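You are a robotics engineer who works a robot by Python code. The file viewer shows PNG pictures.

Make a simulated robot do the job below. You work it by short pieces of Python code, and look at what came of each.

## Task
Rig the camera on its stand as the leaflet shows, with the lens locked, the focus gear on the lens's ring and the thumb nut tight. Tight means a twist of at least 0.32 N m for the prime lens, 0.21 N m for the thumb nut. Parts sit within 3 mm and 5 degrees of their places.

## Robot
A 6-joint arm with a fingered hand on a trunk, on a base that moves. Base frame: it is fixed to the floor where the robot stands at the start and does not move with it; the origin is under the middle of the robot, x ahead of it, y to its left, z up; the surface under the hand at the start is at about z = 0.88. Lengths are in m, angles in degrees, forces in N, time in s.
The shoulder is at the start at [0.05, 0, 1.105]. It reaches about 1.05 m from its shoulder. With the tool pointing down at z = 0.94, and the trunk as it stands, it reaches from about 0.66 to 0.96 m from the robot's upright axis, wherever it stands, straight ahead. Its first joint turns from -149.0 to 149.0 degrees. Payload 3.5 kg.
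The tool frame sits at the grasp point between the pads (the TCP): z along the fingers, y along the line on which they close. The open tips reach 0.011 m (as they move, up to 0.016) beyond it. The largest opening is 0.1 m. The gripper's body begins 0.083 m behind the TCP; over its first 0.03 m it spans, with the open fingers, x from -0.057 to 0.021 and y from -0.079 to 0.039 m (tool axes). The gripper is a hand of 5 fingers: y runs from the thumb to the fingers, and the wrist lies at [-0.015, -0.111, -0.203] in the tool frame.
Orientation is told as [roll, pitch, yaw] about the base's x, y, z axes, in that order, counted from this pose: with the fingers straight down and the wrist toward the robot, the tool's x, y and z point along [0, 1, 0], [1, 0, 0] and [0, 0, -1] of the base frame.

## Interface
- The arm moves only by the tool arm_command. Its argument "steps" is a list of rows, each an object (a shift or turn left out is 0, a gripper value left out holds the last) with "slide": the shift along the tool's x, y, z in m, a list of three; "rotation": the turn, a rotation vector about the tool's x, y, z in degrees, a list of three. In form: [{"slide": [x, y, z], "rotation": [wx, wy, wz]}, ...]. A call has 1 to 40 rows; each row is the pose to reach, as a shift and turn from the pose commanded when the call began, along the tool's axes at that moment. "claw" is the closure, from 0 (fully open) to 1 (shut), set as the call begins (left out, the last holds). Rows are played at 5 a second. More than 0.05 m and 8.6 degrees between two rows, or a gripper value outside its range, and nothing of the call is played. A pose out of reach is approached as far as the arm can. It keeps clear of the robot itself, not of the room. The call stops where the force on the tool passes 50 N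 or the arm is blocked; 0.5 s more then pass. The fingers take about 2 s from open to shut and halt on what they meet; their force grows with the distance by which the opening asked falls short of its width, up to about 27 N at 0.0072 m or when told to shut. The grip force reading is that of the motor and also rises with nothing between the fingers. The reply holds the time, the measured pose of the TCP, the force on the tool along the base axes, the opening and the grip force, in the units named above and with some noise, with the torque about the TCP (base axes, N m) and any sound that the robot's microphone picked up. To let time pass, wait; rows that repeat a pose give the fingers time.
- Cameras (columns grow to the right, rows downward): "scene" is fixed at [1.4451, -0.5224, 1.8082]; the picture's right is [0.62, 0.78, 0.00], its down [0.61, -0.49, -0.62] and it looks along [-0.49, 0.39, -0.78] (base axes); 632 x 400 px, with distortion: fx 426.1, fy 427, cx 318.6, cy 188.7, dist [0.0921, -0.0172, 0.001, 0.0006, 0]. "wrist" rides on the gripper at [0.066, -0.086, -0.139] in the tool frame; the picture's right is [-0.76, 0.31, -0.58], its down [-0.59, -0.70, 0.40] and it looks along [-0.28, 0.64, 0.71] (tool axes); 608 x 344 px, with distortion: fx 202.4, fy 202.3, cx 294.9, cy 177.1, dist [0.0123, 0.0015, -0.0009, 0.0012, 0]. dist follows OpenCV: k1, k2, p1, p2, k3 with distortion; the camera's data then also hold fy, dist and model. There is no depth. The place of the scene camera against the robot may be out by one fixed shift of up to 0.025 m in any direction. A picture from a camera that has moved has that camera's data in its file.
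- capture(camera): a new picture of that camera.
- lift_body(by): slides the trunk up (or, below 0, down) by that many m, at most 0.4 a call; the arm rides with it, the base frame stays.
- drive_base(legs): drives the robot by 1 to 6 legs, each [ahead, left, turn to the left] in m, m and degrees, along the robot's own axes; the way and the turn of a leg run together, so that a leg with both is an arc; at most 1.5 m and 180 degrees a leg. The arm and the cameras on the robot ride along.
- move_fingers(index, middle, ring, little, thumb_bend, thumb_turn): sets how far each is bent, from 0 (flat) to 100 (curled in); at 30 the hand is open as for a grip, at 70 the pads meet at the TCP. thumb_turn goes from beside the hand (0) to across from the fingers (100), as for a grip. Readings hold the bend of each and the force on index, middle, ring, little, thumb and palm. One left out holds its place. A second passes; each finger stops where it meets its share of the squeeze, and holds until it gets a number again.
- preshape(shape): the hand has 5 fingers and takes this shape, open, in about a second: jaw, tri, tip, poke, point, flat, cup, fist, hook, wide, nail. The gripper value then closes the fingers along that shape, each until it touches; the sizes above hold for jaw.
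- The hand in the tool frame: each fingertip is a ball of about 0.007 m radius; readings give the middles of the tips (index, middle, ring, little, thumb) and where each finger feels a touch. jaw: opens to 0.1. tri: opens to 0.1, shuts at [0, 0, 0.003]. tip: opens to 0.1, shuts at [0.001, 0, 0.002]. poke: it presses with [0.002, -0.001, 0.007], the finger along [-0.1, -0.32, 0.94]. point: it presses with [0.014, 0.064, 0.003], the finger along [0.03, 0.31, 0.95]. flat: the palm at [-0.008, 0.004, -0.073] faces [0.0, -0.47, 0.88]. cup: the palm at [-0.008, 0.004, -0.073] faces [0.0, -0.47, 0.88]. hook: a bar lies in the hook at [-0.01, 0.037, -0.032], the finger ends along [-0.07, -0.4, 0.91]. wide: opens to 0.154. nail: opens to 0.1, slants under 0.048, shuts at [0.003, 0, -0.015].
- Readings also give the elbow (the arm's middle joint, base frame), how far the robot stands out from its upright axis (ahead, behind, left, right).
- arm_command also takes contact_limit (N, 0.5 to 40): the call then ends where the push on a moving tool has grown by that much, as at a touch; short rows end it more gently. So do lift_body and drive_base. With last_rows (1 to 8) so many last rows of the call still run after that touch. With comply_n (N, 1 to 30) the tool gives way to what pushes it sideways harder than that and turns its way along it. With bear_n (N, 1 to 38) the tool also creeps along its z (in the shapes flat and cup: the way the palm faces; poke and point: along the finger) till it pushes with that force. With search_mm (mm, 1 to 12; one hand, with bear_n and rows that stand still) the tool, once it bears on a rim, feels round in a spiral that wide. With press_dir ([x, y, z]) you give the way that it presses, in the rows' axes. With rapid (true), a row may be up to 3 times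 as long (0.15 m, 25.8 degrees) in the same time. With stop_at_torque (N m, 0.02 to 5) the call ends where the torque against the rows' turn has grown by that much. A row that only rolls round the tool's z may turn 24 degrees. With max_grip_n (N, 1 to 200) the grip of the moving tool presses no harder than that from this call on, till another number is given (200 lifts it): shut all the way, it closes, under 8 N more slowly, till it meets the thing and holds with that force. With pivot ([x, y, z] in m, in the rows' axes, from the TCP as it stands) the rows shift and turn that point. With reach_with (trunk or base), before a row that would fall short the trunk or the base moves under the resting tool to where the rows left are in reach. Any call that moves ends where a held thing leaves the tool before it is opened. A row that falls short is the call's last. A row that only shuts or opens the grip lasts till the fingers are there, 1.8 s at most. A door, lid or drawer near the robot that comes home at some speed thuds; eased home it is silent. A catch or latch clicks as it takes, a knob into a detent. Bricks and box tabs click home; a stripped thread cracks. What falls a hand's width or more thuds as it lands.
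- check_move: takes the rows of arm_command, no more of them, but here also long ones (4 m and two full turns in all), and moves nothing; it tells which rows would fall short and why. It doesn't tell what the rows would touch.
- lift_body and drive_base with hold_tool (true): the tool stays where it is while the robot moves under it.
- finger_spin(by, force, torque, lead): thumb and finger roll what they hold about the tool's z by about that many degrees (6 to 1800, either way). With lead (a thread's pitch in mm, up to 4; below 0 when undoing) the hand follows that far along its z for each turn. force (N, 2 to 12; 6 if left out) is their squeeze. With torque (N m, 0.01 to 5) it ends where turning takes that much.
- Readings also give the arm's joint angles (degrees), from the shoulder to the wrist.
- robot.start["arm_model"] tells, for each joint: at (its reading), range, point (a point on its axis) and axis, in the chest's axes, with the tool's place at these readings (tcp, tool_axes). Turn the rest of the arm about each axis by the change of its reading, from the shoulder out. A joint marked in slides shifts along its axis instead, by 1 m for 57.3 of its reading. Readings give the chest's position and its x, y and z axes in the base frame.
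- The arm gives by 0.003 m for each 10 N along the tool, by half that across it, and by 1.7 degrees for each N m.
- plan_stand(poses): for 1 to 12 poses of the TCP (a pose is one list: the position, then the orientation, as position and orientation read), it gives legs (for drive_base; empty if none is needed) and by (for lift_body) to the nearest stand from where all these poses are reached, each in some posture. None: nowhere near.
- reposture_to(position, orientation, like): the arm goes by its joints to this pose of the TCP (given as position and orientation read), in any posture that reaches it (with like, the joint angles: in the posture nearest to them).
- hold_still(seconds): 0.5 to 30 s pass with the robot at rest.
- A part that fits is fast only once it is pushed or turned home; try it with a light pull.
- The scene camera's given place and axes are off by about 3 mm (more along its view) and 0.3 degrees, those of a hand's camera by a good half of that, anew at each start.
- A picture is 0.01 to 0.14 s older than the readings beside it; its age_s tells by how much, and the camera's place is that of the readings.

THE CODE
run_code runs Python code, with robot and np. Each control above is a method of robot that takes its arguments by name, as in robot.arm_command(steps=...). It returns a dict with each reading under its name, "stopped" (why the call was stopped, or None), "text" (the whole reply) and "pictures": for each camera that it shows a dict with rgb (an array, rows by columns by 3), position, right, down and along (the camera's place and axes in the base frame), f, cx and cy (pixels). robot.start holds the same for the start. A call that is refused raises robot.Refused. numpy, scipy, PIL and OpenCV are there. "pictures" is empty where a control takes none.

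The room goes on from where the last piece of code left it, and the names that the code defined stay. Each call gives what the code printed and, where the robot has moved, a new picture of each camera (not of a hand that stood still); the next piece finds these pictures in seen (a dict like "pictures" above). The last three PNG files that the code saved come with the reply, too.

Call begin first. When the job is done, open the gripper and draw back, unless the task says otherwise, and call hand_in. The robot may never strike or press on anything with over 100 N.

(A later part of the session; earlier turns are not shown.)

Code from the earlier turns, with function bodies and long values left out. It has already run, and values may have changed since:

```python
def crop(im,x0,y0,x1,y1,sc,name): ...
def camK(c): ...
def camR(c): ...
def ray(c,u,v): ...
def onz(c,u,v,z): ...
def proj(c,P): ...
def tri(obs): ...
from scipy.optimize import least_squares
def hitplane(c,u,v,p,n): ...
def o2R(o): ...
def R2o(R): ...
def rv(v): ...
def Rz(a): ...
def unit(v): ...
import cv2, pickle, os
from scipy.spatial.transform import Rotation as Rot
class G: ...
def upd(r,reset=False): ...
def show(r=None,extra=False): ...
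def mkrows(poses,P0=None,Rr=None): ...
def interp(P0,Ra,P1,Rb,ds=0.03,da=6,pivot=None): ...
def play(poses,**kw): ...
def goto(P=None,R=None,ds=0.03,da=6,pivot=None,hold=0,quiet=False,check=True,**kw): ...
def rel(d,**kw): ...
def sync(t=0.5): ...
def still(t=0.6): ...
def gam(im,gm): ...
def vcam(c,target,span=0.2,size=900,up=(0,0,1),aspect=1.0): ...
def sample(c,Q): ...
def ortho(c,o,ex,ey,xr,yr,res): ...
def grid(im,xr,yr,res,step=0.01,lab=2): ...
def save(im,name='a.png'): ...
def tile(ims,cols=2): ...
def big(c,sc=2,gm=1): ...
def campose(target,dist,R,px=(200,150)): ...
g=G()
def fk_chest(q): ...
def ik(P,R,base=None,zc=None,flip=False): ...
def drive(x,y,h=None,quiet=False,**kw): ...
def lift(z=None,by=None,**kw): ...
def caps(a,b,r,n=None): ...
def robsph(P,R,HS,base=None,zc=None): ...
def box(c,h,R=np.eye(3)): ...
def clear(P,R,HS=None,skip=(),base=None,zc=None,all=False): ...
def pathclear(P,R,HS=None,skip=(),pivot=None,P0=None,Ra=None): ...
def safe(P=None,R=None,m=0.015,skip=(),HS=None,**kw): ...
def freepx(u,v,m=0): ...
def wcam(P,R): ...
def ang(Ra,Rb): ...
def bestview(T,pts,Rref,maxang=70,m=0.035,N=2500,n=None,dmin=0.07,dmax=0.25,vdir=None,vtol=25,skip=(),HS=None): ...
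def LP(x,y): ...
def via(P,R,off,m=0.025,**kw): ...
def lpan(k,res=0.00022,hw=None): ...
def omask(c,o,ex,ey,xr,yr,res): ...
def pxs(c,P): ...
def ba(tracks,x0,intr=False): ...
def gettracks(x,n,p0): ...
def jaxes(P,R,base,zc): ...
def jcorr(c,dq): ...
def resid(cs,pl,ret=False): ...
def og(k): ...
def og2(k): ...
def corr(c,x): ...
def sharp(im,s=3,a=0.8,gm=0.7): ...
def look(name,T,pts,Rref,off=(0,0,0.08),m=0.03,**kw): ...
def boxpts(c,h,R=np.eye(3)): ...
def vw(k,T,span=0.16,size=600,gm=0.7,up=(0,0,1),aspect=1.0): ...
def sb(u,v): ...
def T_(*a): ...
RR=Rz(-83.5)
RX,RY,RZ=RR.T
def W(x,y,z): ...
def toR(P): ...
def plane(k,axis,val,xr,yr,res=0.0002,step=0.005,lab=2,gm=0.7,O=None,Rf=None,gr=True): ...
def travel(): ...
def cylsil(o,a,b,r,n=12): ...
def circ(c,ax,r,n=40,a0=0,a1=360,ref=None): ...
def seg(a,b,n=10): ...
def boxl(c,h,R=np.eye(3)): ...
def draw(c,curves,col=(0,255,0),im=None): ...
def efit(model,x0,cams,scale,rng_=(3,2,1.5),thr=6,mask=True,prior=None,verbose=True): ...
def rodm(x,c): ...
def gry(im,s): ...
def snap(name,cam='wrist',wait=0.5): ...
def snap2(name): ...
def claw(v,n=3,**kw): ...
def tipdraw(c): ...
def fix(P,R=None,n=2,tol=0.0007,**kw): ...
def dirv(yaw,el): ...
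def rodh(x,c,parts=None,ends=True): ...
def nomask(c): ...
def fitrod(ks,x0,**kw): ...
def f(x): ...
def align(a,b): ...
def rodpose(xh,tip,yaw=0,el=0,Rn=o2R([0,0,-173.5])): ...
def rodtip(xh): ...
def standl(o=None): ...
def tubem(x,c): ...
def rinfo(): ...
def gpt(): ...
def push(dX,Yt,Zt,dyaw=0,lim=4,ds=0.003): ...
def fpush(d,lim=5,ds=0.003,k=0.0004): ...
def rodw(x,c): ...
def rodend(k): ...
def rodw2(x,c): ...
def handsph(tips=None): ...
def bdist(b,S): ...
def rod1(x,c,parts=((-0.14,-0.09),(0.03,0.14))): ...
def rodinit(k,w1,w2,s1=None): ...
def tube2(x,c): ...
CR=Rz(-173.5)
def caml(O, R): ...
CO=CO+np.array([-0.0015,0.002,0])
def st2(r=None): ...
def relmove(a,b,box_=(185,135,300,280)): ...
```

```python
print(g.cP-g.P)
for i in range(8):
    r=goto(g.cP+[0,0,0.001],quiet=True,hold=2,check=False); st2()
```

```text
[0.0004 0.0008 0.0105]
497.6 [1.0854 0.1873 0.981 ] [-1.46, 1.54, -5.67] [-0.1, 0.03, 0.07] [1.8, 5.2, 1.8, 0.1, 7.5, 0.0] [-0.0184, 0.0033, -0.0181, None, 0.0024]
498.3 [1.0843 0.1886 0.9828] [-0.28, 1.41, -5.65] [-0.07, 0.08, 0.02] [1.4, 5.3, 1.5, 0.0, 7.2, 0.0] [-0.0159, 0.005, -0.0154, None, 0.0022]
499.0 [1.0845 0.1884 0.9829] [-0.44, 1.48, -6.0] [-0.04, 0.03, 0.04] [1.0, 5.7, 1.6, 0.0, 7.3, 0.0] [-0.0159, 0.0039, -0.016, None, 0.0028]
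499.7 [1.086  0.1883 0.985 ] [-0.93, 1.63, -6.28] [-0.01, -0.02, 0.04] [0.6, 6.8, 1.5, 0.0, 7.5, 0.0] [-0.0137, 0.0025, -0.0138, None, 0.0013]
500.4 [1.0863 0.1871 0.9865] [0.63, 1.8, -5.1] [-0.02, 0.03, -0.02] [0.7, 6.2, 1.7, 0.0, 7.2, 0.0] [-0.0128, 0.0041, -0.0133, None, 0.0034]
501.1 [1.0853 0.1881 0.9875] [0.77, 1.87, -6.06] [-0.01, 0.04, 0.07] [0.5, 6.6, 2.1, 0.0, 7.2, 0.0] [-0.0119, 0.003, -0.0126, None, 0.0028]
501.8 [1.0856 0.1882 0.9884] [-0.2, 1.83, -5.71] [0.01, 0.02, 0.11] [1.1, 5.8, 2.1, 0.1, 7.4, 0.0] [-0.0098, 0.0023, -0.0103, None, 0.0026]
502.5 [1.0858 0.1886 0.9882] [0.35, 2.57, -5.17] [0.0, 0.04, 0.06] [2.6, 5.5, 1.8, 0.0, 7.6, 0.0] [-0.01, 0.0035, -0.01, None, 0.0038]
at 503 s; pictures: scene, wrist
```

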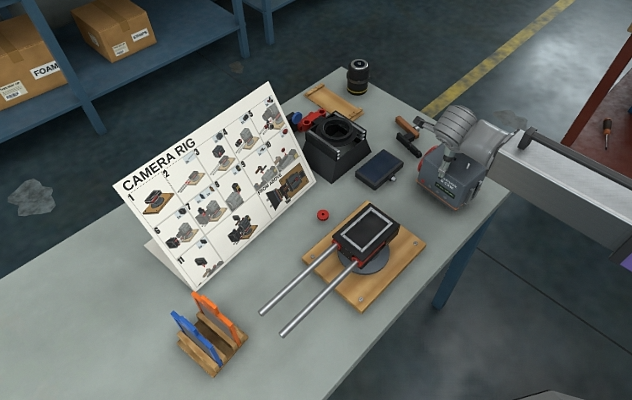

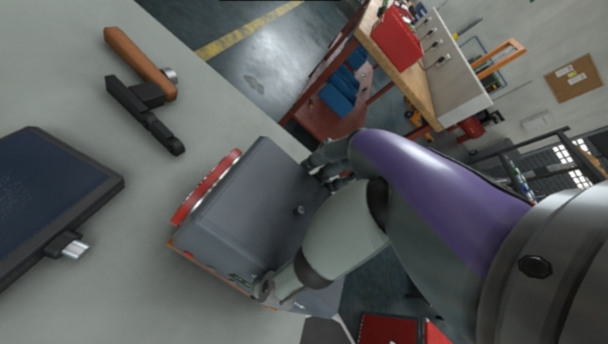

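```python
claw(0.2,5); goto(g.cP+[0,0,0.02],quiet=True,ds=0.005,hold=2); sync(); goto(g.cP+[0,0,0.01],quiet=True,hold=2); print(g.cP-g.P); snap2('c9')
def polysil(o,Vs):
    """silhouette edges of the convex hull of Vs seen from o"""
    from scipy.spatial import ConvexHull
    z=unit(Vs.mean(0)-o); x=unit(np.cross(z,[0.13,0.27,0.95])); y=np.cross(z,x); Q=Vs-o; p=np.c_[Q@x,Q@y]/(Q@z)[:,None]
    h=ConvexHull(p).vertices; return [(h[i],h[(i+1)%len(h)]) for i in range(len(h))]
def bodyV(L=0.065,Wd=0.05,zt=0.1165,ch=0.005,zb=0.03):
    Vs=[]
    for a in(1,-1):
        for b in(1,-1):
            Vs+=[[a*(L-ch),b*(Wd-ch),zt],[a*L,b*(Wd-ch),zt-ch],[a*(L-ch),b*Wd,zt-ch],[a*L,b*(Wd-ch),zb],[a*(L-ch),b*Wd,zb]]
    return np.array(Vs)
def bodycurves(O,R,c,p):
    L,Wd,zt,ch,zr,rr,xr0,xr1,zb,wb=p
    o=R.T@(c['position']-O); Vs=bodyV(L,Wd,zt,ch); key=id(c)
    if key not in g.silc: g.silc[key]=[(i,j) for i,j in polysil(o,Vs) if np.linalg.norm(Vs[i]-Vs[j])>0.03 and max(Vs[i][2],Vs[j][2])>0.05]
    cur=[seg(Vs[i]*0.92+Vs[j]*0.08,Vs[j]*0.92+Vs[i]*0.08,16) for i,j in g.silc[key]]
    cur.append(circ([xr1,0,zr],[1,0,0],rr,24,-70,70))
    return [O+q@R.T for q in cur]
g.silc={}
p0=[0.065,0.05,0.1165,0.005,0.069,0.037,0.069,0.076,0.024,0.051]
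ks=['c1','c3','c5','w2']
save(tile([draw(vw(k,CO+[0,0,0.96],0.22,550),bodycurves(np.array([1.0908,0.1873,0.88]),CR,g.snaps[k],p0)) for k in ks]))
```

```text
[ 0.0009  0.0012 -0.0004]
at 509 s; pictures: scene, wrist, a.png
```

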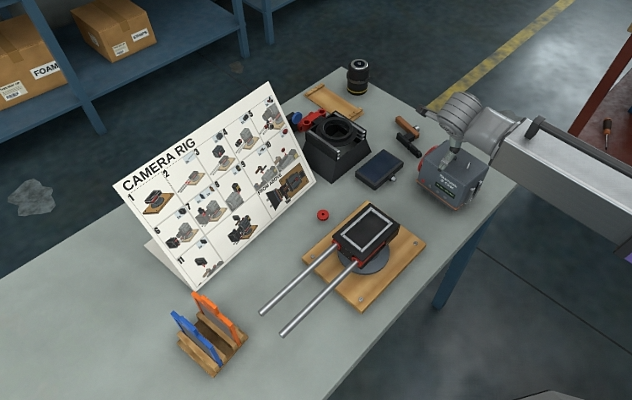

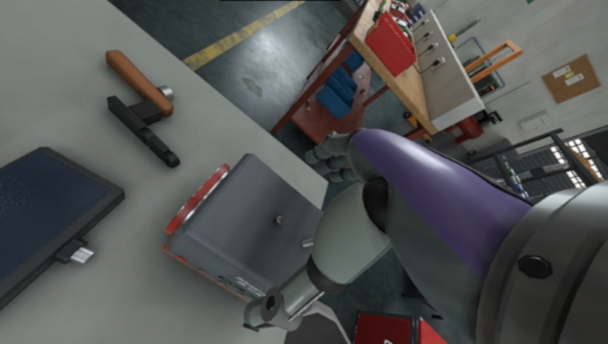

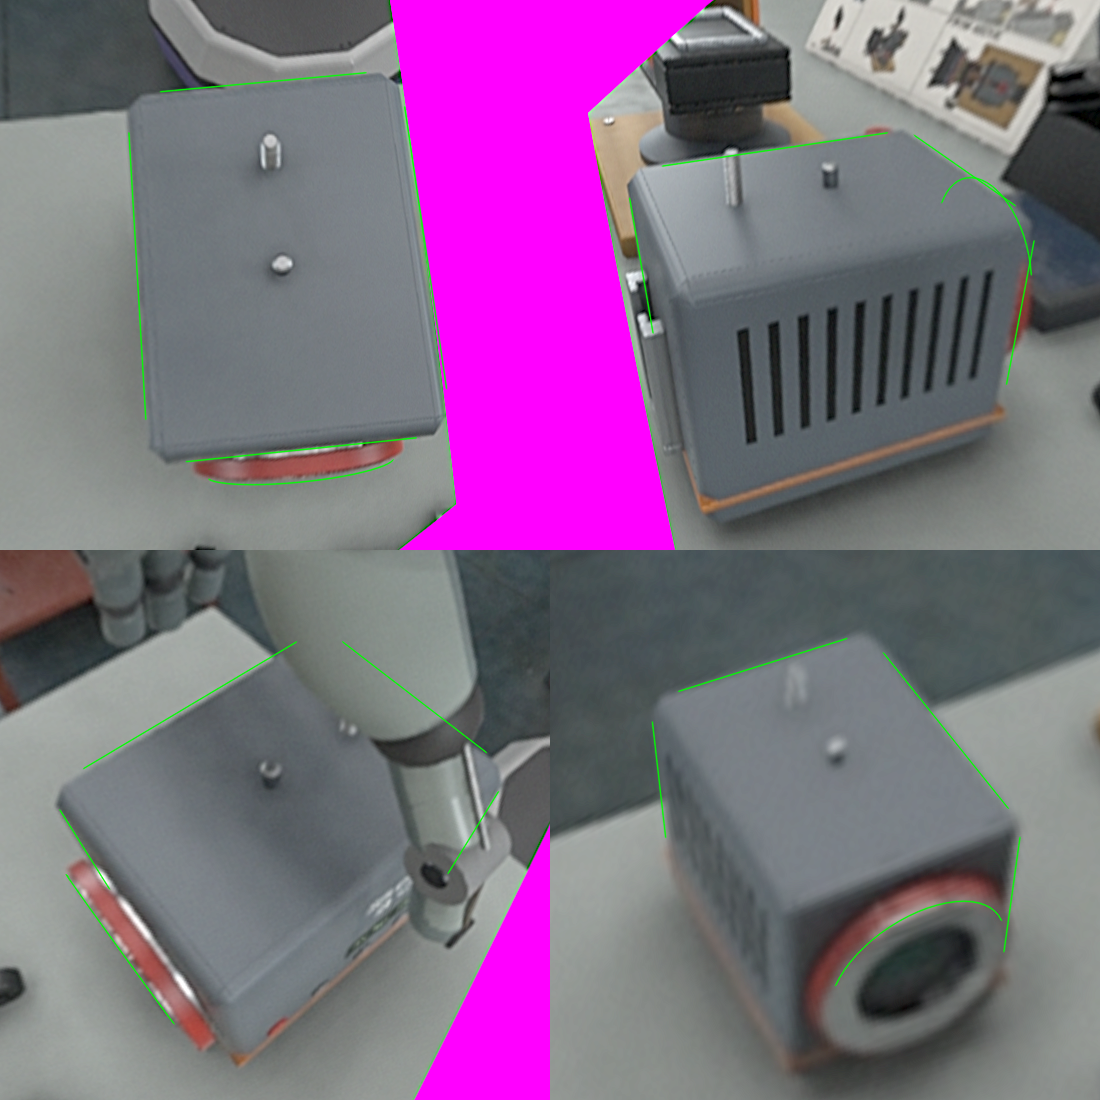

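```python
def bodyvis(O,R,c,p):
    L,Wd,zt,ch,zr,rr,xr0,xr1,zb,wb=p
    cur=[seg([L-0.01,-(Wd-ch),zt],[-0.0,-(Wd-ch),zt],16), seg([L,-0.04,zt-ch],[L,0.0,zt-ch],12), circ([xr1,0,zr],[1,0,0],rr,20,-75,50),
         seg([0.06,wb,zb],[0.0,wb,zb],14), circ([0.004,0,0.1243],[0,0,1],0.003,8,120,330)]
    return [O+q@R.T for q in cur]
def m(x,c):
    p=np.array(p0); p[[0,1,2,4,5,7]]=x[3:9]; return bodycurves(np.array([x[0],x[1],0.88]),Rz(x[2]),c,p)
xb=efit(m,[1.0905,0.187,-173.5,0.065,0.05,0.1165,0.069,0.037,0.076],[g.snaps[k] for k in('c1','c3','c5','w2')],[.002,.002,1,.001,.001,.001,.002,.001,.001],thr=4,prior=0.5)
p1=np.array(p0); p1[[0,1,2,4,5,7]]=xb[3:9]
def m(x,c):
    p=p1.copy(); p[8:10]=x; return bodyvis(np.array([xb[0],xb[1],0.88]),Rz(xb[2]),c,p)[3:4]
p1[8:10]=efit(m,[0.0225,0.051],[g.snaps['c5']],[.001,.001],mask=False,prior=1)
xn=efit(lambda x,c:bodyvis(np.array([x[0],x[1],0.88]),Rz(x[2]),c,p1),[1.089,0.189,-173.5],[g.snaps['c9']],[.002,.002,1],mask=False,thr=4,rng_=(4,2,1.5))
save(tile([draw(vw('c5',CO+[0,0,0.96],0.2,550),bodyvis(np.array([xb[0],xb[1],0.88]),Rz(xb[2]),0,p1)),draw(vw('c9',CO+[0,0,0.96],0.2,550),bodyvis(np.array([xn[0],xn[1],0.88]),Rz(xn[2]),0,p1))]))
```

```text
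fit [   1.0908    0.1865 -173.1234    0.0647    0.0498    0.1163    0.0656    0.0393    0.0746] n 267 med 0.48
fit [0.0225 0.0507] n 16 med 0.13
fit [   1.0885    0.1904 -176.7758] n 70 med 0.51
at 509 s; pictures: a.png
```

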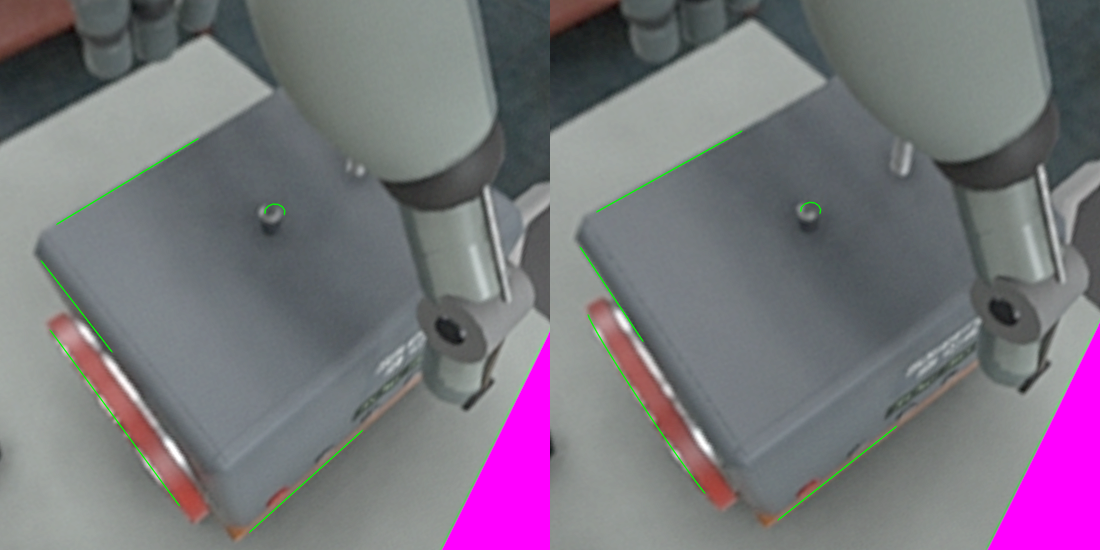

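```python
CO=np.array([xn[0],xn[1],0]); CR=Rz(xn[2]); Rg=o2R([0,0,xn[2]+270])
GC=CO+[0,0,0.975]+Rg@[0.004,0,0]
goto(GC+[0,0,0.025],Rg,quiet=True,hold=1); fix(GC+[0,0,0.025],Rg); goto(g.cP+[0,0,-0.025],ds=0.004,contact_limit=4,quiet=True,hold=2); print(g.P-GC)
claw(1.0,10,max_grip_n=200); st2(); still(2); st2(); snap('d4',wait=0)
for i in range(12):
    r=goto(g.cP+[0,0,0.0012],quiet=True,hold=1,check=False); st2()
    if g.P[2]>GC[2]+0.005: break
```

```text
[ 0.0006 -0.0007  0.0003]
516.0 [1.0854 0.1893 0.9758] [-0.02, 1.11, 1.6] [-0.2, -0.01, 0.14] [14.7, 13.1, 1.3, 2.9, 31.3, 0.1] [-0.0218, 0.003, -0.0226, -0.023, 0.0031]
518.0 [1.0867 0.188  0.9763] [0.12, -2.11, 2.35] [-0.19, -0.1, 0.21] [13.1, 13.0, 1.2, 6.5, 34.5, 0.0] [-0.0224, -0.0139, -0.0217, -0.0221, 0.0035]
518.6 [1.0867 0.188  0.9764] [1.1, -0.2, -0.1] [-0.17, -0.03, 0.17] [13.2, 13.2, 1.7, 6.5, 34.1, 0.1] [-0.0216, -0.0141, -0.0225, -0.0223, 0.0032]
519.3 [1.0867 0.1881 0.9766] [-0.9, -2.4, -2.1] [-0.18, -0.09, 0.13] [13.1, 12.5, 1.4, 6.2, 33.6, 0.0] [-0.022, 0.0035, -0.0225, -0.0221, -0.0211]
520.0 [1.0854 0.1895 0.9766] [-1.9, -0.1, -4.4] [-0.2, -0.09, 0.03] [13.0, 12.1, 3.5, 4.8, 31.5, 0.0] [-0.0218, 0.0031, -0.0224, -0.0219, -0.0214]
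520.6 [1.0857 0.1895 0.9767] [-1.0, 0.5, -5.2] [-0.15, -0.05, 0.0] [13.4, 12.6, 4.2, 4.8, 33.0, 0.1] [-0.022, 0.0039, -0.0216, -0.0217, 0.0026]
521.1 [1.0851 0.1892 0.977 ] [1.3, 0.5, -8.5] [-0.08, 0.02, -0.05] [12.7, 13.2, 4.7, 4.3, 32.9, 0.1] [-0.0219, 0.0029, -0.0214, -0.0215, 0.0036]
521.6 [1.0855 0.1885 0.9774] [-0.2, 0.8, -11.2] [-0.05, 0.04, -0.02] [12.7, 13.1, 4.4, 4.1, 32.5, 0.0] [-0.0223, 0.0028, -0.0221, -0.0218, 0.003]
522.2 [1.0851 0.1886 0.9779] [0.4, 0.5, -14.1] [-0.02, 0.01, 0.01] [12.5, 13.0, 4.6, 3.6, 32.8, 0.0] [-0.0212, 0.0036, -0.022, -0.0213, 0.0032]
522.9 [1.085  0.1889 0.9799] [-0.3, -0.6, -13.4] [-0.04, -0.02, 0.01] [12.5, 12.9, 3.9, 6.8, 34.9, 0.0] [-0.0219, 0.0029, -0.0207, -0.021, -0.0204]
523.5 [1.0829 0.1891 0.9808] [1.1, 0.0, -14.3] [-0.01, -0.02, -0.01] [12.4, 12.9, 3.9, 6.9, 35.0, 0.1] [-0.0224, 0.0024, -0.0213, -0.0217, -0.0201]
at 524 s; pictures: scene, wrist
```

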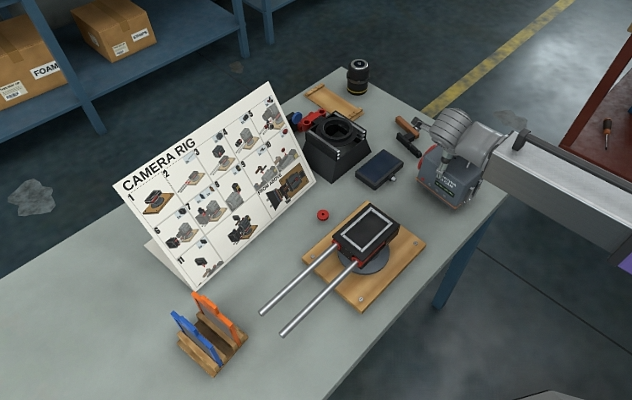

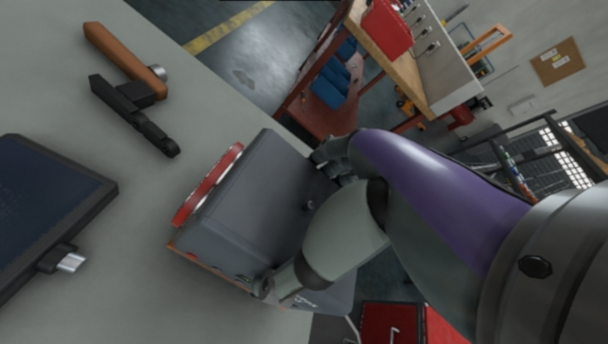

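```python
def smooth(P,R=None,n=20,hold=1,**kw):
    R=g.cR if R is None else R; w=Rot.from_matrix(g.cR.T@R).as_rotvec(degrees=True); t=np.arange(1,n+1)/n; s_=0.5-0.5*np.cos(np.pi*t)
    poses=[(g.cP+(np.array(P)-g.cP)*u,g.cR@rv(w*u)) for u in s_]; poses+=[poses[-1]]*hold
    c=robot.check_move(steps=mkrows(poses[:40]))
    if not c['text'].startswith('every row is in reach'): raise RuntimeError(c['text'])
    return play(poses,**kw)
d4=g.snaps['d4']; Oh=d4['tR'].T@(CO+[0,0,0.88]-d4['tP']); Rh=d4['tR'].T@CR   # body in hand, rough
Rt=o2R([0,0,-173.5]); Pt=W(0,0,0.9957+0.015)-Rt@Oh; print(Oh,Pt,ik(Pt,Rt))
off=g.cP-g.P; print(off)
smooth([g.cP[0],g.cP[1],Pt[2]+off[2]+0.003],n=22); st2()
if sum(g.r['finger forces'])>60 and min(t[2] for t in g.r['touch'] if t)<-0.019:
    smooth(Pt+[0,0,off[2]],Rt,n=28); st2(); snap2('e1'); st2()
```

```text
[-0.0017  0.0032  0.0963] [ 1.101  -0.1198  1.107 ] (array([-15.5,  99.4,   0. ,   9.9, -10.5, -63.8,  17.4]), True)
[0.0028 0.0009 0.0049]
528.2 [1.0856 0.1875 1.1143] [0.4, 0.5, -13.8] [0.01, 0.0, 0.02] [11.9, 14.6, 2.5, 7.0, 34.9, 0.0] [-0.0206, 0.0028, -0.0212, -0.0214, -0.0197]
534.8 [ 1.1013 -0.1216  1.1107] [-0.4, -0.1, -14.1] [0.02, -0.01, 0.04] [11.4, 14.8, 4.1, 5.1, 34.4, 0.1] [-0.0208, 0.0028, -0.0204, -0.0198, 0.0041]
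535.3 [ 1.1013 -0.1216  1.1107] [0.04, 0.01, -13.83] [0.0, -0.01, -0.01] [11.0, 14.7, 6.3, 4.4, 35.1, 0.0] [-0.02, 0.0032, -0.0199, -0.0202, 0.0035]
at 535 s; pictures: scene, wrist
```

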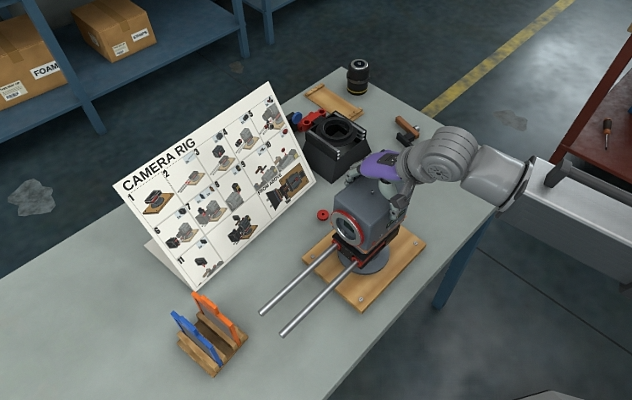

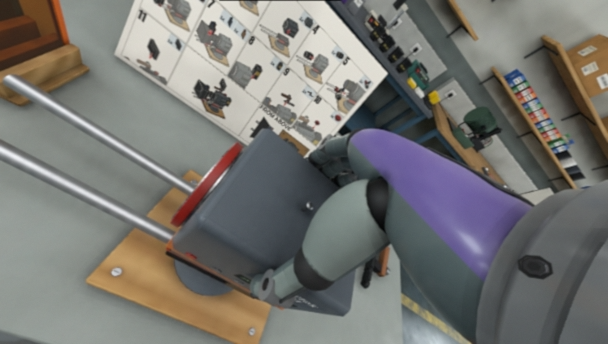

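```python
def bodyvis(O,R,c,p):
    L,Wd,zt,ch,zr,rr,xr0,xr1,zb,wb=p
    if c['rgb'].shape[1]==632:
        cur=[seg([L-0.008,-(Wd-ch),zt],[0.02,-(Wd-ch),zt],10), circ([xr1,0,zr],[1,0,0],rr,30,-180,180), seg([0.06,wb,zb],[-0.06,wb,zb],20), seg([L,-Wd+ch,0.035],[L,-Wd+ch,0.105],8)]
    else:
        cur=[seg([L-0.01,-(Wd-ch),zt],[0.01,-(Wd-ch),zt],16), seg([L,-0.042,zt-ch],[L,0.02,zt-ch],14), circ([xr1,0,zr],[1,0,0],rr,20,-75,50),
         seg([0.06,wb,zb],[0.0,wb,zb],14), circ([0.005,0,0.124],[0,0,1],0.003,8,120,330), seg([-L+ch,Wd,0.04],[-L+ch,Wd,0.105],10)]
    return [O+q@R.T for q in cur]
def bodyfit(k,x0,scene=True,**kw):
    def m(x,c): return bodyvis(W(*x[:3]),RR@rv(x[3:6]),c,p1)
    x=efit(m,x0,[g.snaps[k]]+([g.snaps[k+'s']] if scene else []),[.002,.002,.002,1,1,1],mask=False,thr=4,rng_=(3,2,1.5),prior=np.array([.1,.1,1,1,1,.1]),**kw); return x,m
def boardm(x,c):
    cur=[circ([a,0.075,0.9005],[0,0,1],0.005,14) for a in(0.095,-0.105)]+[seg([0.113,0.085,0.8985],[0.113,0.045,0.8985]),seg([0.105,0.093,0.8985],[-0.05,0.093,0.8985],20)]
    return [W(*x[:3])+q@RR.T for q in cur]
c=g.snaps['e1']; O=toR(c['tP']+c['tR']@Oh); w=Rot.from_matrix(RR.T@c['tR']@Rh).as_rotvec(degrees=True); print(O,w)
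xe,m=bodyfit('e1',np.r_[O-[0,0,0.002],w],scene=False); xe2,m=bodyfit('e1',xe)
xs=efit(boardm,[0,0,0],[c],[.001,.001,.001],mask=False,prior=np.array([.1,.1,3]))
save(tile([draw(vw('e1',W(0.02,0.02,1.02),0.26,700),m(xe2,c)+boardm(xs,c)),draw(vw('e1s',W(0,0,1.03),0.26,700),m(xe2,g.snaps['e1s'])+standl())]))
```

```text
[ 0.0013 -0.0004  1.0144] [-0.7998  0.2009 -0.0754]
fit [-0.0006  0.0028  1.0105  2.054   1.2344 -0.9927] n 67 med 0.41
fit [ 0.002   0.007   1.0118  4.22   -0.3939 -0.2439] n 125 med 0.38
fit [ 0.0007  0.002  -0.    ] n 53 med 0.24
at 535 s; pictures: a.png
```

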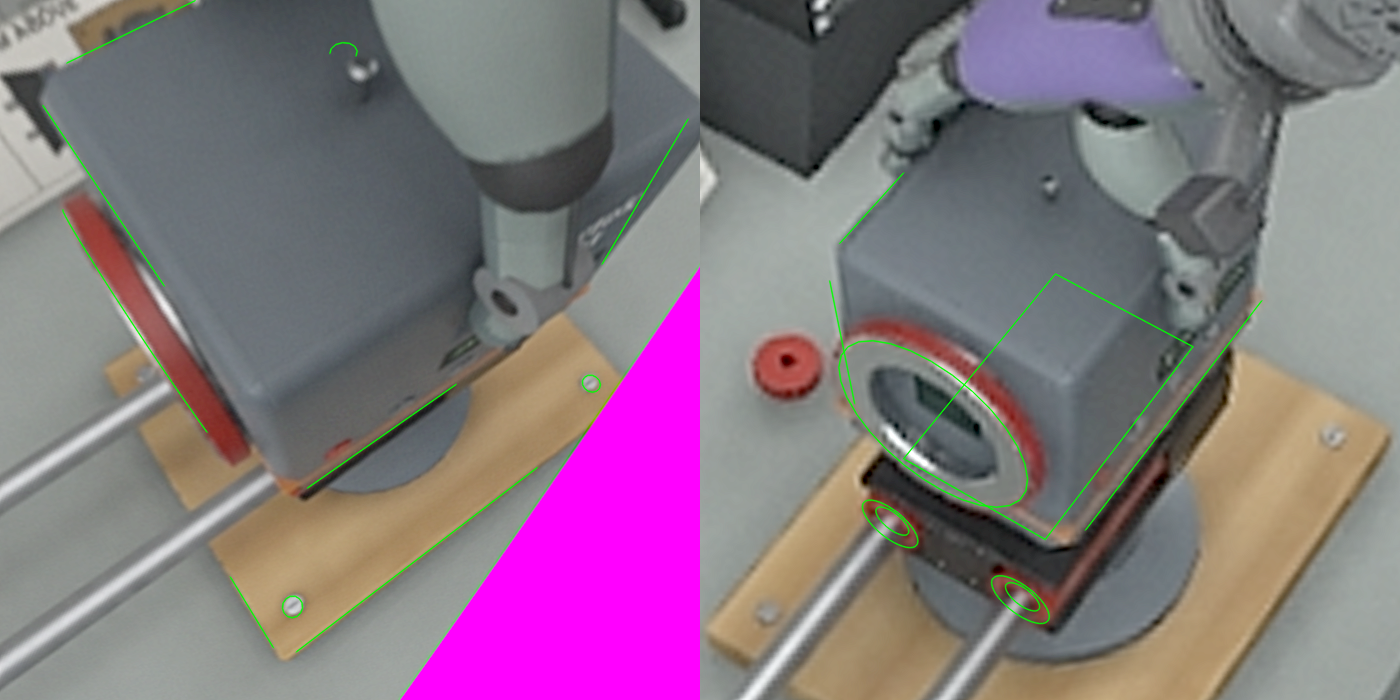

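```python
def toolcam(k):
    c=dict(g.snaps[k]); R=c['tR']; c['position']=R.T@(c['position']-c['tP'])
    for a in('right','down','along'): c[a]=R.T@c[a]
    return c
ca=vw(toolcam('d4'),[0.02,-0.01,0.03],0.2,700,up=(0,0,-1)); cb=vw(toolcam('e1'),[0.02,-0.01,0.03],0.2,700,up=(0,0,-1))
L_=bodyvis(Oh,Rh,g.snaps['d4'],p1)
save(tile([draw(ca,L_),draw(cb,L_)]))
```

```text
at 535 s; pictures: a.png
```

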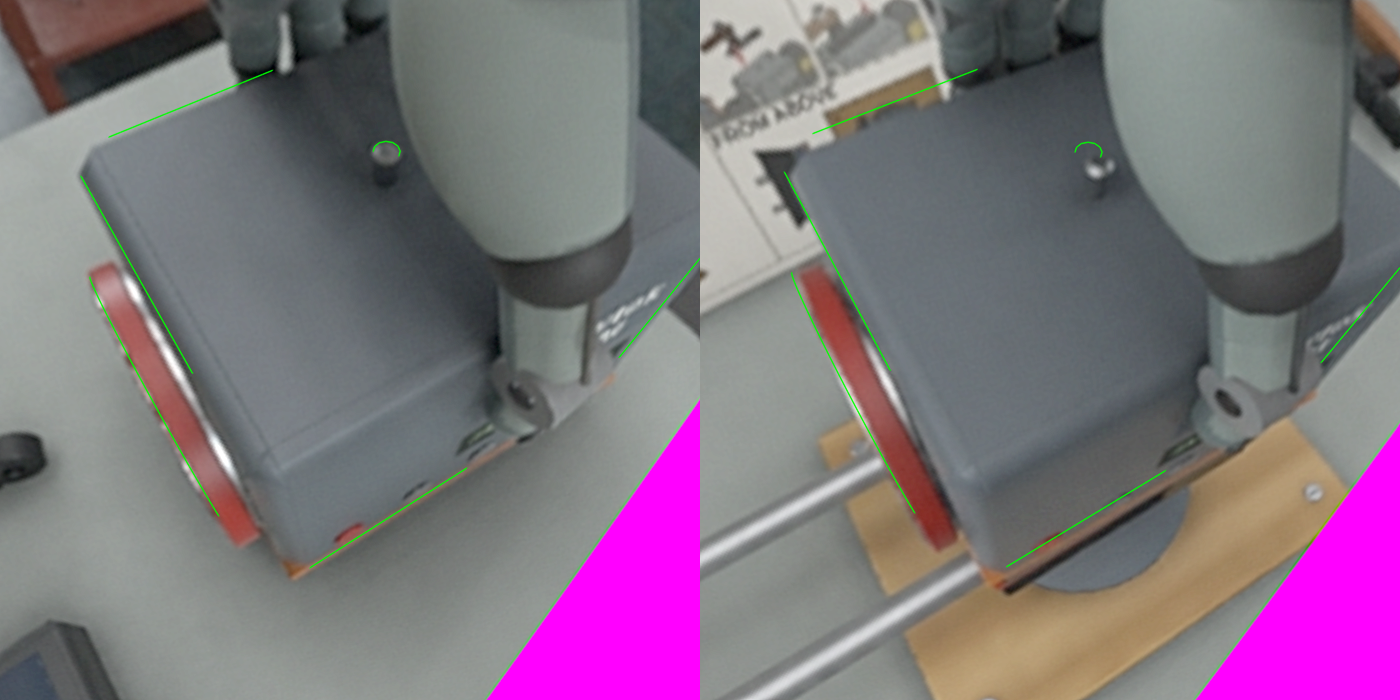

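```python
def bodypt(c,u,v,axis,val,O,R):
    n=R[:,axis]; return R.T@(hitplane(c,u,v,O+n*val,n)-O)
# pose in d4 first
def m4(x,c): return [c['tP']+q@c['tR'].T for q in bodyvis(Oh+Rh@[x[0],x[1],0],Rh@Rz(x[2]),c,p1)]
x4=efit(m4,[0,0,0],[g.snaps['d4']],[.002,.002,1],mask=False,thr=4); Oh4=Oh+Rh@[x4[0],x4[1],0]; Rh4=Rh@Rz(x4[2])
pairs=[((385,155),(398,168),2,0.124),((80,175),(89,180),2,0.1113),((88,272),(95,275),0,0.0746),((240,545),(240,550),0,0.0746),((293,578),(295,592),2,0.0225),((348,532),(348,540),1,0.05),((660,290),(660,312),1,0.05),((478,443),(480,452),1,0.05),((275,470),(273,476),2,0.113)]
B3=np.array([bodypt(ca,*a,ax,val,Oh4,Rh4) for a,b,ax,val in pairs]); B2=np.array([b for a,b,_,_ in pairs]); print(B3)
sol=least_squares(lambda x:np.r_[(proj(cb,Oh4+x[:3]+B3@(rv(x[3:])@Rh4).T)-B2).ravel(),(x[2]-0.002)*2000],np.zeros(6),x_scale=[.001]*3+[1]*3); print(sol.x,sol.fun.round(1))
c=g.snaps['e1']; O=toR(c['tP']+c['tR']@(Oh4+sol.x[:3])); w=Rot.from_matrix(RR.T@c['tR']@rv(sol.x[3:])@Rh4).as_rotvec(degrees=True); print(O,w)
def m(x,c): return bodyvis(W(*x[:3]),RR@rv(x[3:6]),c,p1)
xe=efit(m,np.r_[O,w],[c],[.002,.002,.002,1,1,1],mask=False,thr=4,rng_=(1.5,1.2),prior=np.array([.1,.1,2,1,1,.1]))
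save(tile([draw(vw('e1',W(0.02,0.02,1.04),0.2,700),m(xe,c)),draw(vw('e1s',W(0,0,1.03),0.22,700),m(xe,g.snaps['e1s'])+standl()[:4]+[circ(W(*xe[:3])+RR@rv(xe[3:])@[0.005,0,0.124],RZ,0.003)])]))
```

```text
fit [ 0.001   0.0013 -0.2625] n 76 med 0.2
[[ 0.0049 -0.0004  0.124 ]
 [ 0.0639 -0.0433  0.1113]
 [ 0.0746 -0.0518  0.0679]
 [ 0.0746  0.0272  0.0013]
 [ 0.0646  0.0498  0.0225]
 [ 0.0451  0.05    0.0404]
 [-0.0458  0.05    0.095 ]
 [ 0.0008  0.05    0.051 ]
 [ 0.0591  0.0463  0.113 ]]
[ 0.0009 -0.003   0.0024  0.4756  0.7253  0.2472] [-4.8 -0.   2.4  0.2  0.9  0.6 -1.2  1.8 -4.1 -5.7 -1.   1.6  4.  -3.9 -0.8  3.9  3.   1.4  0.7]
[0.0033 0.0038 1.012 ] [-0.3246 -0.5253 -0.588 ]
fit [ 0.0038  0.0044  1.0137 -0.6004 -1.0115  0.2105] n 67 med 0.14
at 535 s; pictures: a.png
```

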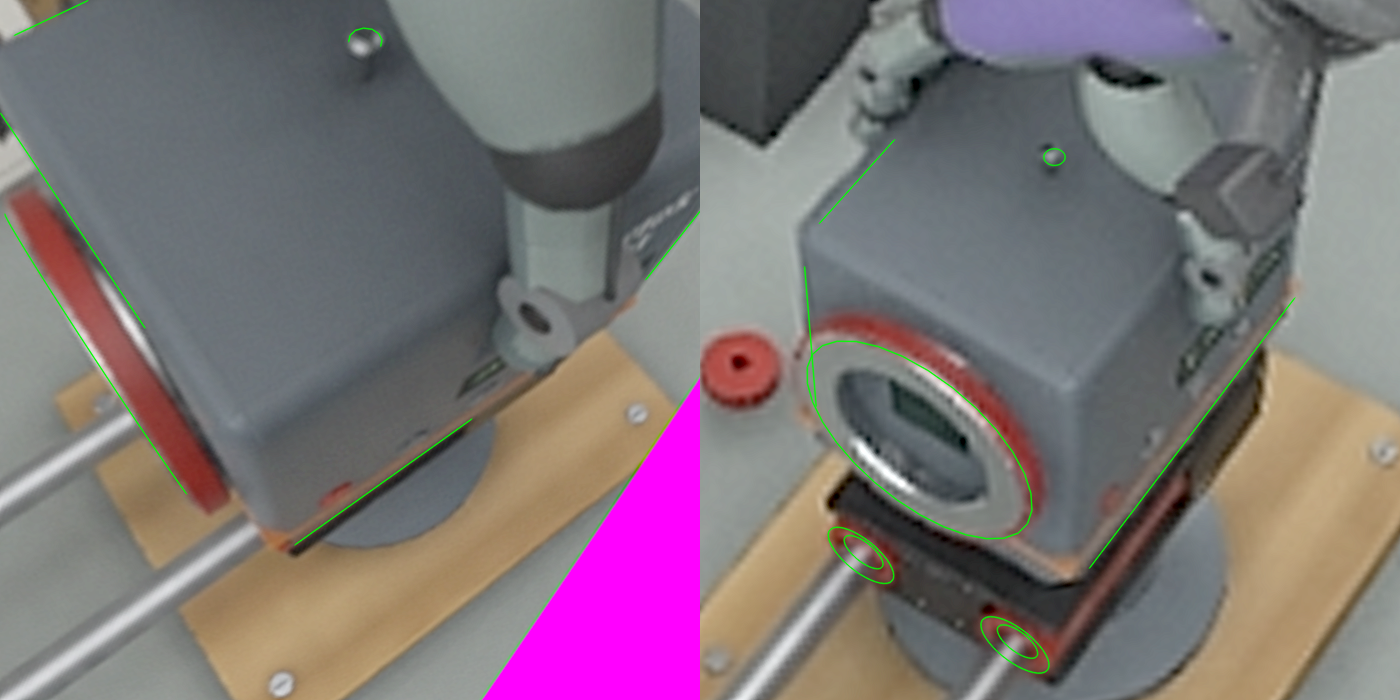

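```python
def movebody(xe,dpos,drot,n=8,**kw):
    foot=W(*xe[:3]); Rd=RR@rv(drot)@RR.T; dP=(Rd-np.eye(3))@(g.P-foot)+RR@dpos
    return smooth(g.cP+dP,Rd@g.cR,n=n,**kw)
def inhand(xe,c): return c['tR'].T@(W(*xe[:3])-c['tP']),c['tR'].T@RR@rv(xe[3:])
def nowpose(ih): return np.r_[toR(g.P+g.R@ih[0]),Rot.from_matrix(RR.T@g.R@ih[1]).as_rotvec(degrees=True)]
ih=inhand(xe,c)
movebody(xe,[-0.003,-0.0022,-0.010],[0.45,0.7,0.1]); snap2('e2'); st2(); c=g.snaps['e2']
x0=nowpose(ih); print(x0)
xe=efit(m,x0,[c],[.002,.002,.002,1,1,1],mask=False,thr=4,rng_=(1.5,1.2),prior=np.array([.1,.1,2,1,1,.1]))
xs=efit(boardm,[0,0,0],[c],[.001,.001,.001],mask=False,prior=np.array([.1,.1,3]))
cs=g.snaps['e2s']
def ms(x,c): 
    O=W(xe[0]+x[0],xe[1]+x[1],xe[2]); R=RR@rv([xe[3],xe[4],xe[5]+x[2]]); return bodyvis(O,R,c,p1)+[circ(O+R@[0.0746,0,0.0656],R[:,0],0.026,20,90,270)]
efit(ms,[0,0,0],[cs],[.002,.002,1],mask=False,thr=4,rng_=(1.5,1.2))
save(tile([draw(vw('e2',W(0.02,0.02,1.02),0.24,700),m(xe,c)+boardm(xs,c)),draw(vw('e2s',W(0,0,1.03),0.22,700),m(xe,cs)+standl()[:4]+[circ(W(*xe[:3])+RR@rv(xe[3:])@[0.005,0,0.124],RZ,0.003)])]))
```

```text
537.9 [ 1.0993 -0.1199  1.1006] [0.07, 0.03, -14.05] [0.02, 0.0, 0.0] [11.0, 14.6, 6.4, 4.1, 34.9, 0.0] [-0.0196, 0.0026, -0.0196, -0.0189, 0.0038]
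[ 0.0014  0.0036  1.0036  0.0025 -0.7136  0.5068]
fit [-0.0021  0.0041  1.0036  0.3512  0.7815 -0.2076] n 42 med 0.18
fit [0.0003 0.0002 0.    ] n 55 med 0.27
fit [ 0.0005 -0.0009 -1.4098] n 75 med 0.2
at 538 s; pictures: scene, wrist, a.png
```

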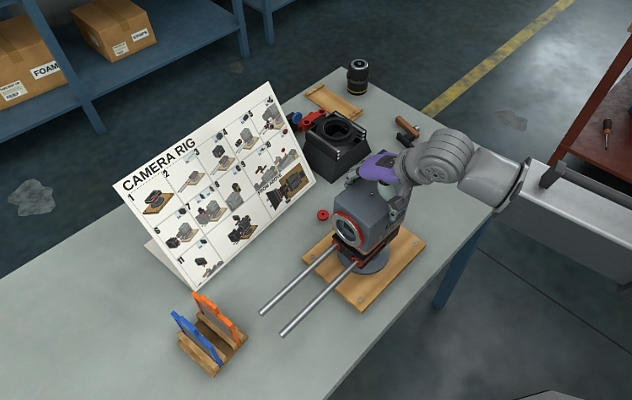

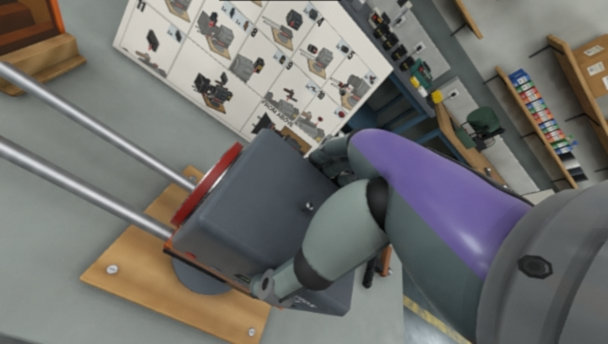

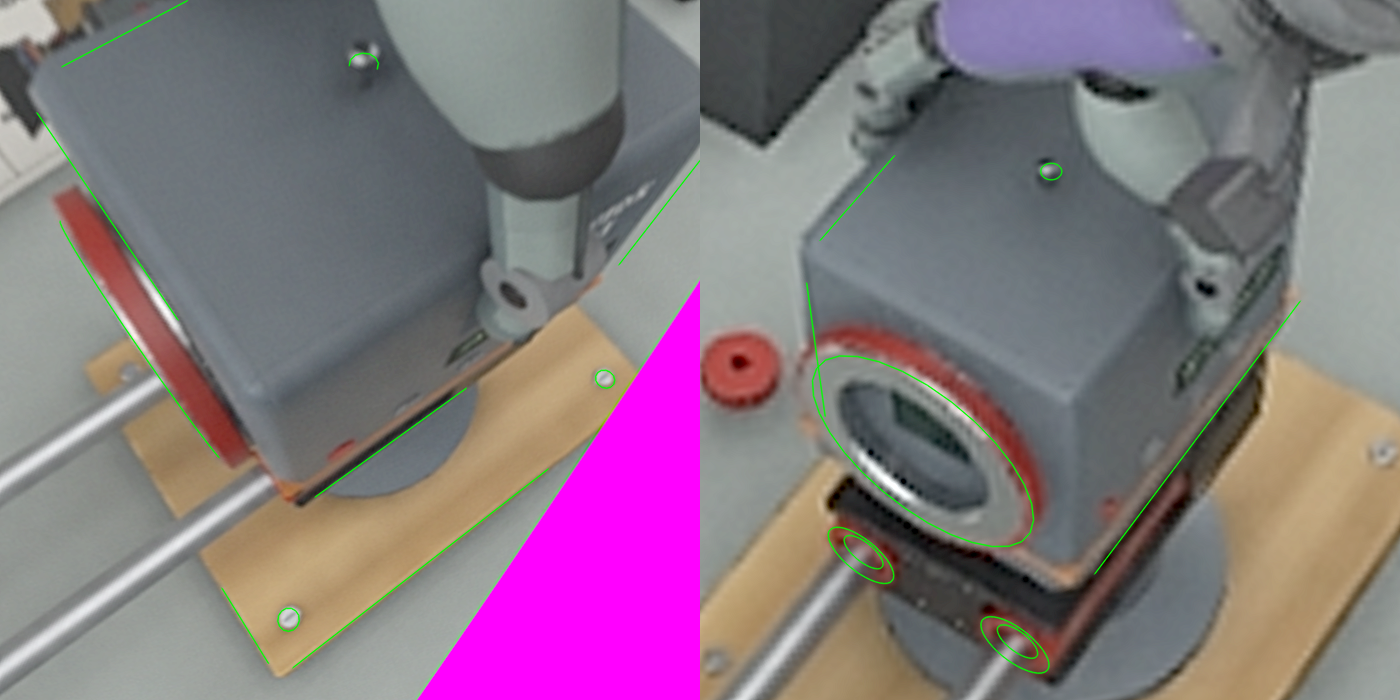

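```python
z0=g.P[2]
def rF(): 
    r=g.r; print('P',toR(g.P),'F',(RR.T@np.array(r.get('mean force',r['contact_force']))).round(1),'T',(RR.T@r['torque']).round(2),'fing',round(sum(r['finger forces']),1),[t and t[2] for t in (r.get('touch') or [])],r['stopped'] or '',r.get('sound',''))
for i in range(12):
    goto(g.cP+[0,0,-0.0015],quiet=True,hold=2,check=False); rF()
    if g.r['mean force'][2]>-7: break
print(z0-g.P[2])
```

```text
P [0.0016 0.0002 1.0991] F [ -0.2   0.1 -14.1] T [ 0.02 -0.    0.02] fing 70.8 [-0.0202, 0.0033, -0.0199, -0.0189, 0.0042]  
P [0.0002 0.0008 1.0983] F [ -0.2  -0.  -14.1] T [0.   0.02 0.02] fing 71.5 [-0.0193, 0.0029, -0.0193, -0.0193, 0.0042]  
P [0.0006 0.0019 1.097 ] F [ -0.1  -0.2 -14.3] T [-0.01 -0.02 -0.03] fing 71.5 [-0.0193, 0.003, -0.0206, -0.019, 0.0025]  
P [0.     0.0002 1.0957] F [ -0.1  -0.  -14.4] T [0.01 0.01 0.02] fing 71.6 [-0.0192, 0.0031, -0.0201, -0.0192, 0.0028]  
P [0.0013 0.0006 1.0927] F [  0.5   0.3 -12.8] T [0.03 0.01 0.05] fing 66.6 [-0.0199, 0.0037, -0.0204, -0.0197, 0.0029]  
P [0.0012 0.0007 1.0927] F [  0.8   0.1 -11.7] T [-0.1   0.    0.01] fing 65.9 [-0.0204, 0.0037, -0.0201, -0.0186, 0.0033]  
P [0.0002 0.0007 1.0895] F [  1.5  -0.9 -11.6] T [-0.08 -0.05  0.04] fing 65.0 [-0.0206, 0.0043, -0.0181, -0.0188, 0.0037]  
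P [0.0001 0.0008 1.0893] F [  0.6  -0.8 -13.2] T [-0.01 -0.08  0.11] fing 65.8 [-0.0207, 0.0039, -0.0193, -0.0194, 0.0028]  
P [0.0021 0.0008 1.0887] F [  1.1  -1.5 -10. ] T [-0.08  0.07  0.11] fing 67.2 [-0.0203, 0.0035, -0.0195, -0.0189, 0.0037]  
P [0.0024 0.0004 1.0884] F [ 1.9 -1.8 -6.7] T [0.03 0.09 0.11] fing 67.4 [-0.0196, 0.0033, -0.0195, -0.0189, 0.0029]  
0.012199999999999989
at 546 s; pictures: scene, wrist
```

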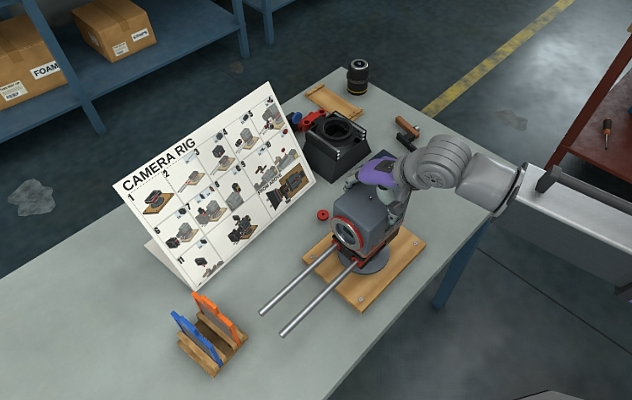

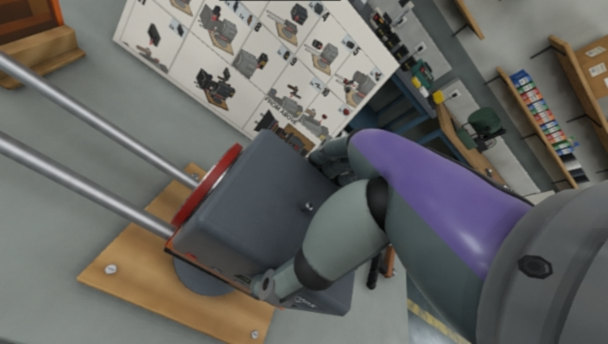

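```python
for i in range(10):
    goto(g.cP+[0,0,-0.0015],quiet=True,hold=2,check=False); rF()
    if g.r['mean force'][2]>6: break
claw(0.2,6); rF(); sync()
goto(g.cP+[0,0,0.06],ds=0.008,quiet=True,hold=1); print(g.cP-g.P); snap2('e3')
c=g.snaps['e3'];cs=g.snaps['e3s']
xe=np.array([0,0,0.990,0,0,0.]); 
save(tile([draw(vw('e3',W(0.02,0.02,1.04),0.24,700),m(xe,c)+boardm([0,0,0],c)),draw(vw('e3s',W(0,0,1.03),0.22,700),m(xe,cs)+standl()[:4]+[circ(W(*xe[:3])+RR@rv(xe[3:])@[0.005,0,0.124],RZ,0.003)])]))
```

```text
P [0.0024 0.0003 1.0883] F [ 1.5 -2.  -3.2] T [0.04 0.05 0.12] fing 68.0 [-0.021, 0.0035, -0.0201, -0.0191, 0.0027]  
P [0.0014 0.0006 1.0874] F [ 1.4 -1.7 -0.1] T [0.12 0.09 0.13] fing 67.2 [-0.0198, -0.0127, -0.0206, -0.0187, 0.0031]  
P [0.0014 0.0004 1.0872] F [ 1.2 -2.3  2.9] T [0.18 0.12 0.06] fing 67.0 [-0.0198, -0.0128, -0.0207, -0.0205, 0.0036]  
P [0.0015 0.0002 1.0872] F [ 1.6 -2.9  8. ] T [0.3  0.12 0.1 ] fing 67.7 [-0.0203, -0.0141, -0.0194, -0.02, 0.0037]  
P [ 0.0014 -0.0005  1.0898] F [-0.  -0.7 -1.7] T [-0.   -0.03  0.  ] fing 0.2 []  
[-0.0017 -0.0011  0.0099]
at 555 s; pictures: scene, wrist, a.png
```

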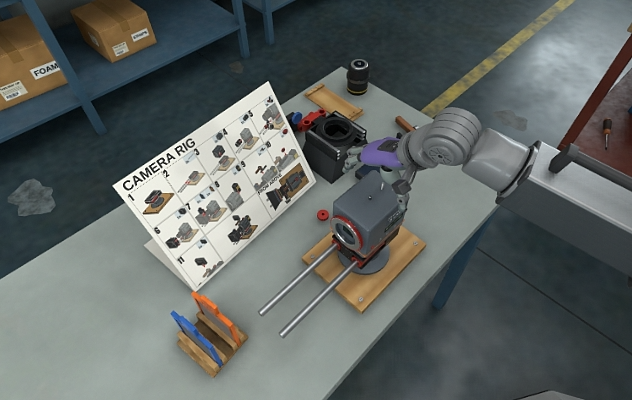

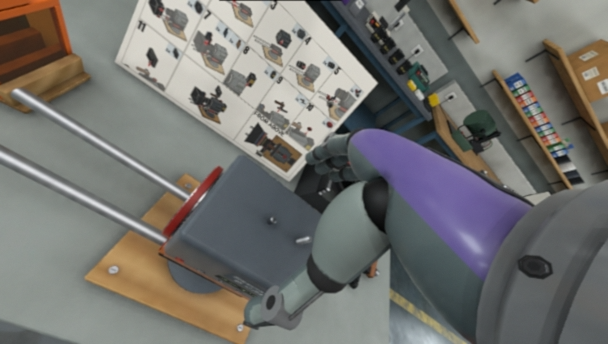

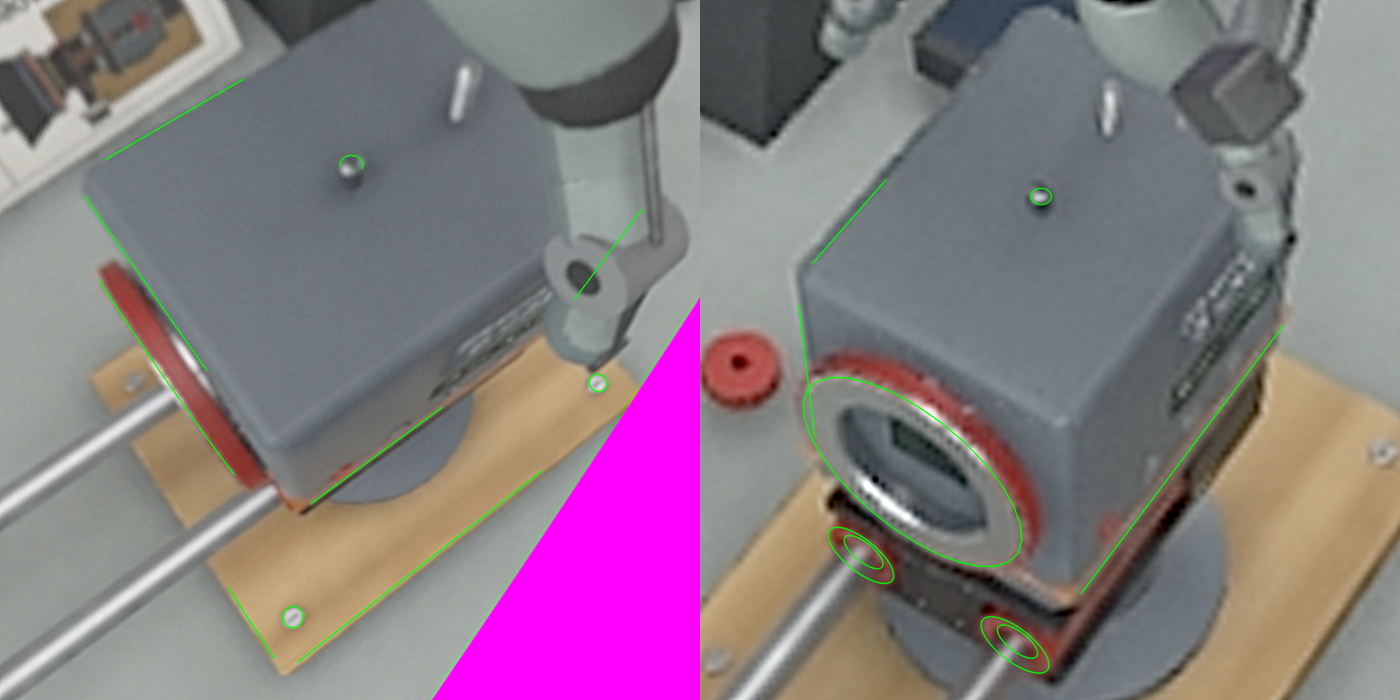

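```python
g.obs['cam']=box(W(0,0,1.048),[0.076,0.05,0.0585],RR); g.obs['stud']=box(W(-0.014,0,1.116),[0.022,0.004,0.01],RR)
sync(); safe(g.cP+[0,0,0.05],quiet=True); upd(robot.preshape(shape='jaw')); claw(0.5,3)
safe([1.2,-0.1,1.2],o2R([0,10,-173.5]),quiet=True)
drive(1.85,-0.25,-173.5)
MC=W(0.075,0,1.055); pts=boxpts(MC,[0.005,0.045,0.045],RR)
look('m1',MC,pts,o2R([-30,-25,140]),vdir=-RX+[0,0,-0.1],vtol=10,maxang=60,m=0.03,off=(0.02,-0.03,0.08))
look('m2',MC,pts,o2R([-30,-25,160]),vdir=RR@[-1,-0.8,-0.3],vtol=10,maxang=60,m=0.03,off=(0.02,-0.03,0.04))
look('m3',W(0.02,0.04,1.0),boxpts(W(0.0,0.04,1.0),[0.07,0.01,0.025],RR),o2R([-20,-30,-173]),vdir=RR@[-0.1,-1,0.0],vtol=6,maxang=60,m=0.03,off=(0.04,-0.02,0.02))
save(tile([vw(k,T,sp,600)['rgb'] for k,T,sp in(('m1',MC,0.13),('m2',MC,0.13),('m3',W(0.0,0.04,1.01),0.2)) if k in g.snaps]))
```

```text
t 563.7 P [1.2, -0.5239, 1.2002] o [0.0, 9.7, -173.5] F [0.6, 0.4, 1.3] T [-0.02, 0.02, 0.0] w 0.0497 gf 0.1 stop: None
   base [1.8516, -0.2623, -172.7] [0.744, 0.346, 0.317, 0.31]
m1 1.89 [ 1.169  -0.1863  1.1411] [-74.7, -37.0, 143.4] [-5.8, 83.6, 0.0, 10.4, -100.0, -102.3, 42.5]
m2 2.04 [ 1.1833 -0.1227  1.129 ] [-53.6, -39.8, 160.5] [1.0, 85.2, 0.0, 1.8, -93.5, -65.8, 57.7]
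m3 no view
at 571 s; pictures: scene, wrist, a.png
```

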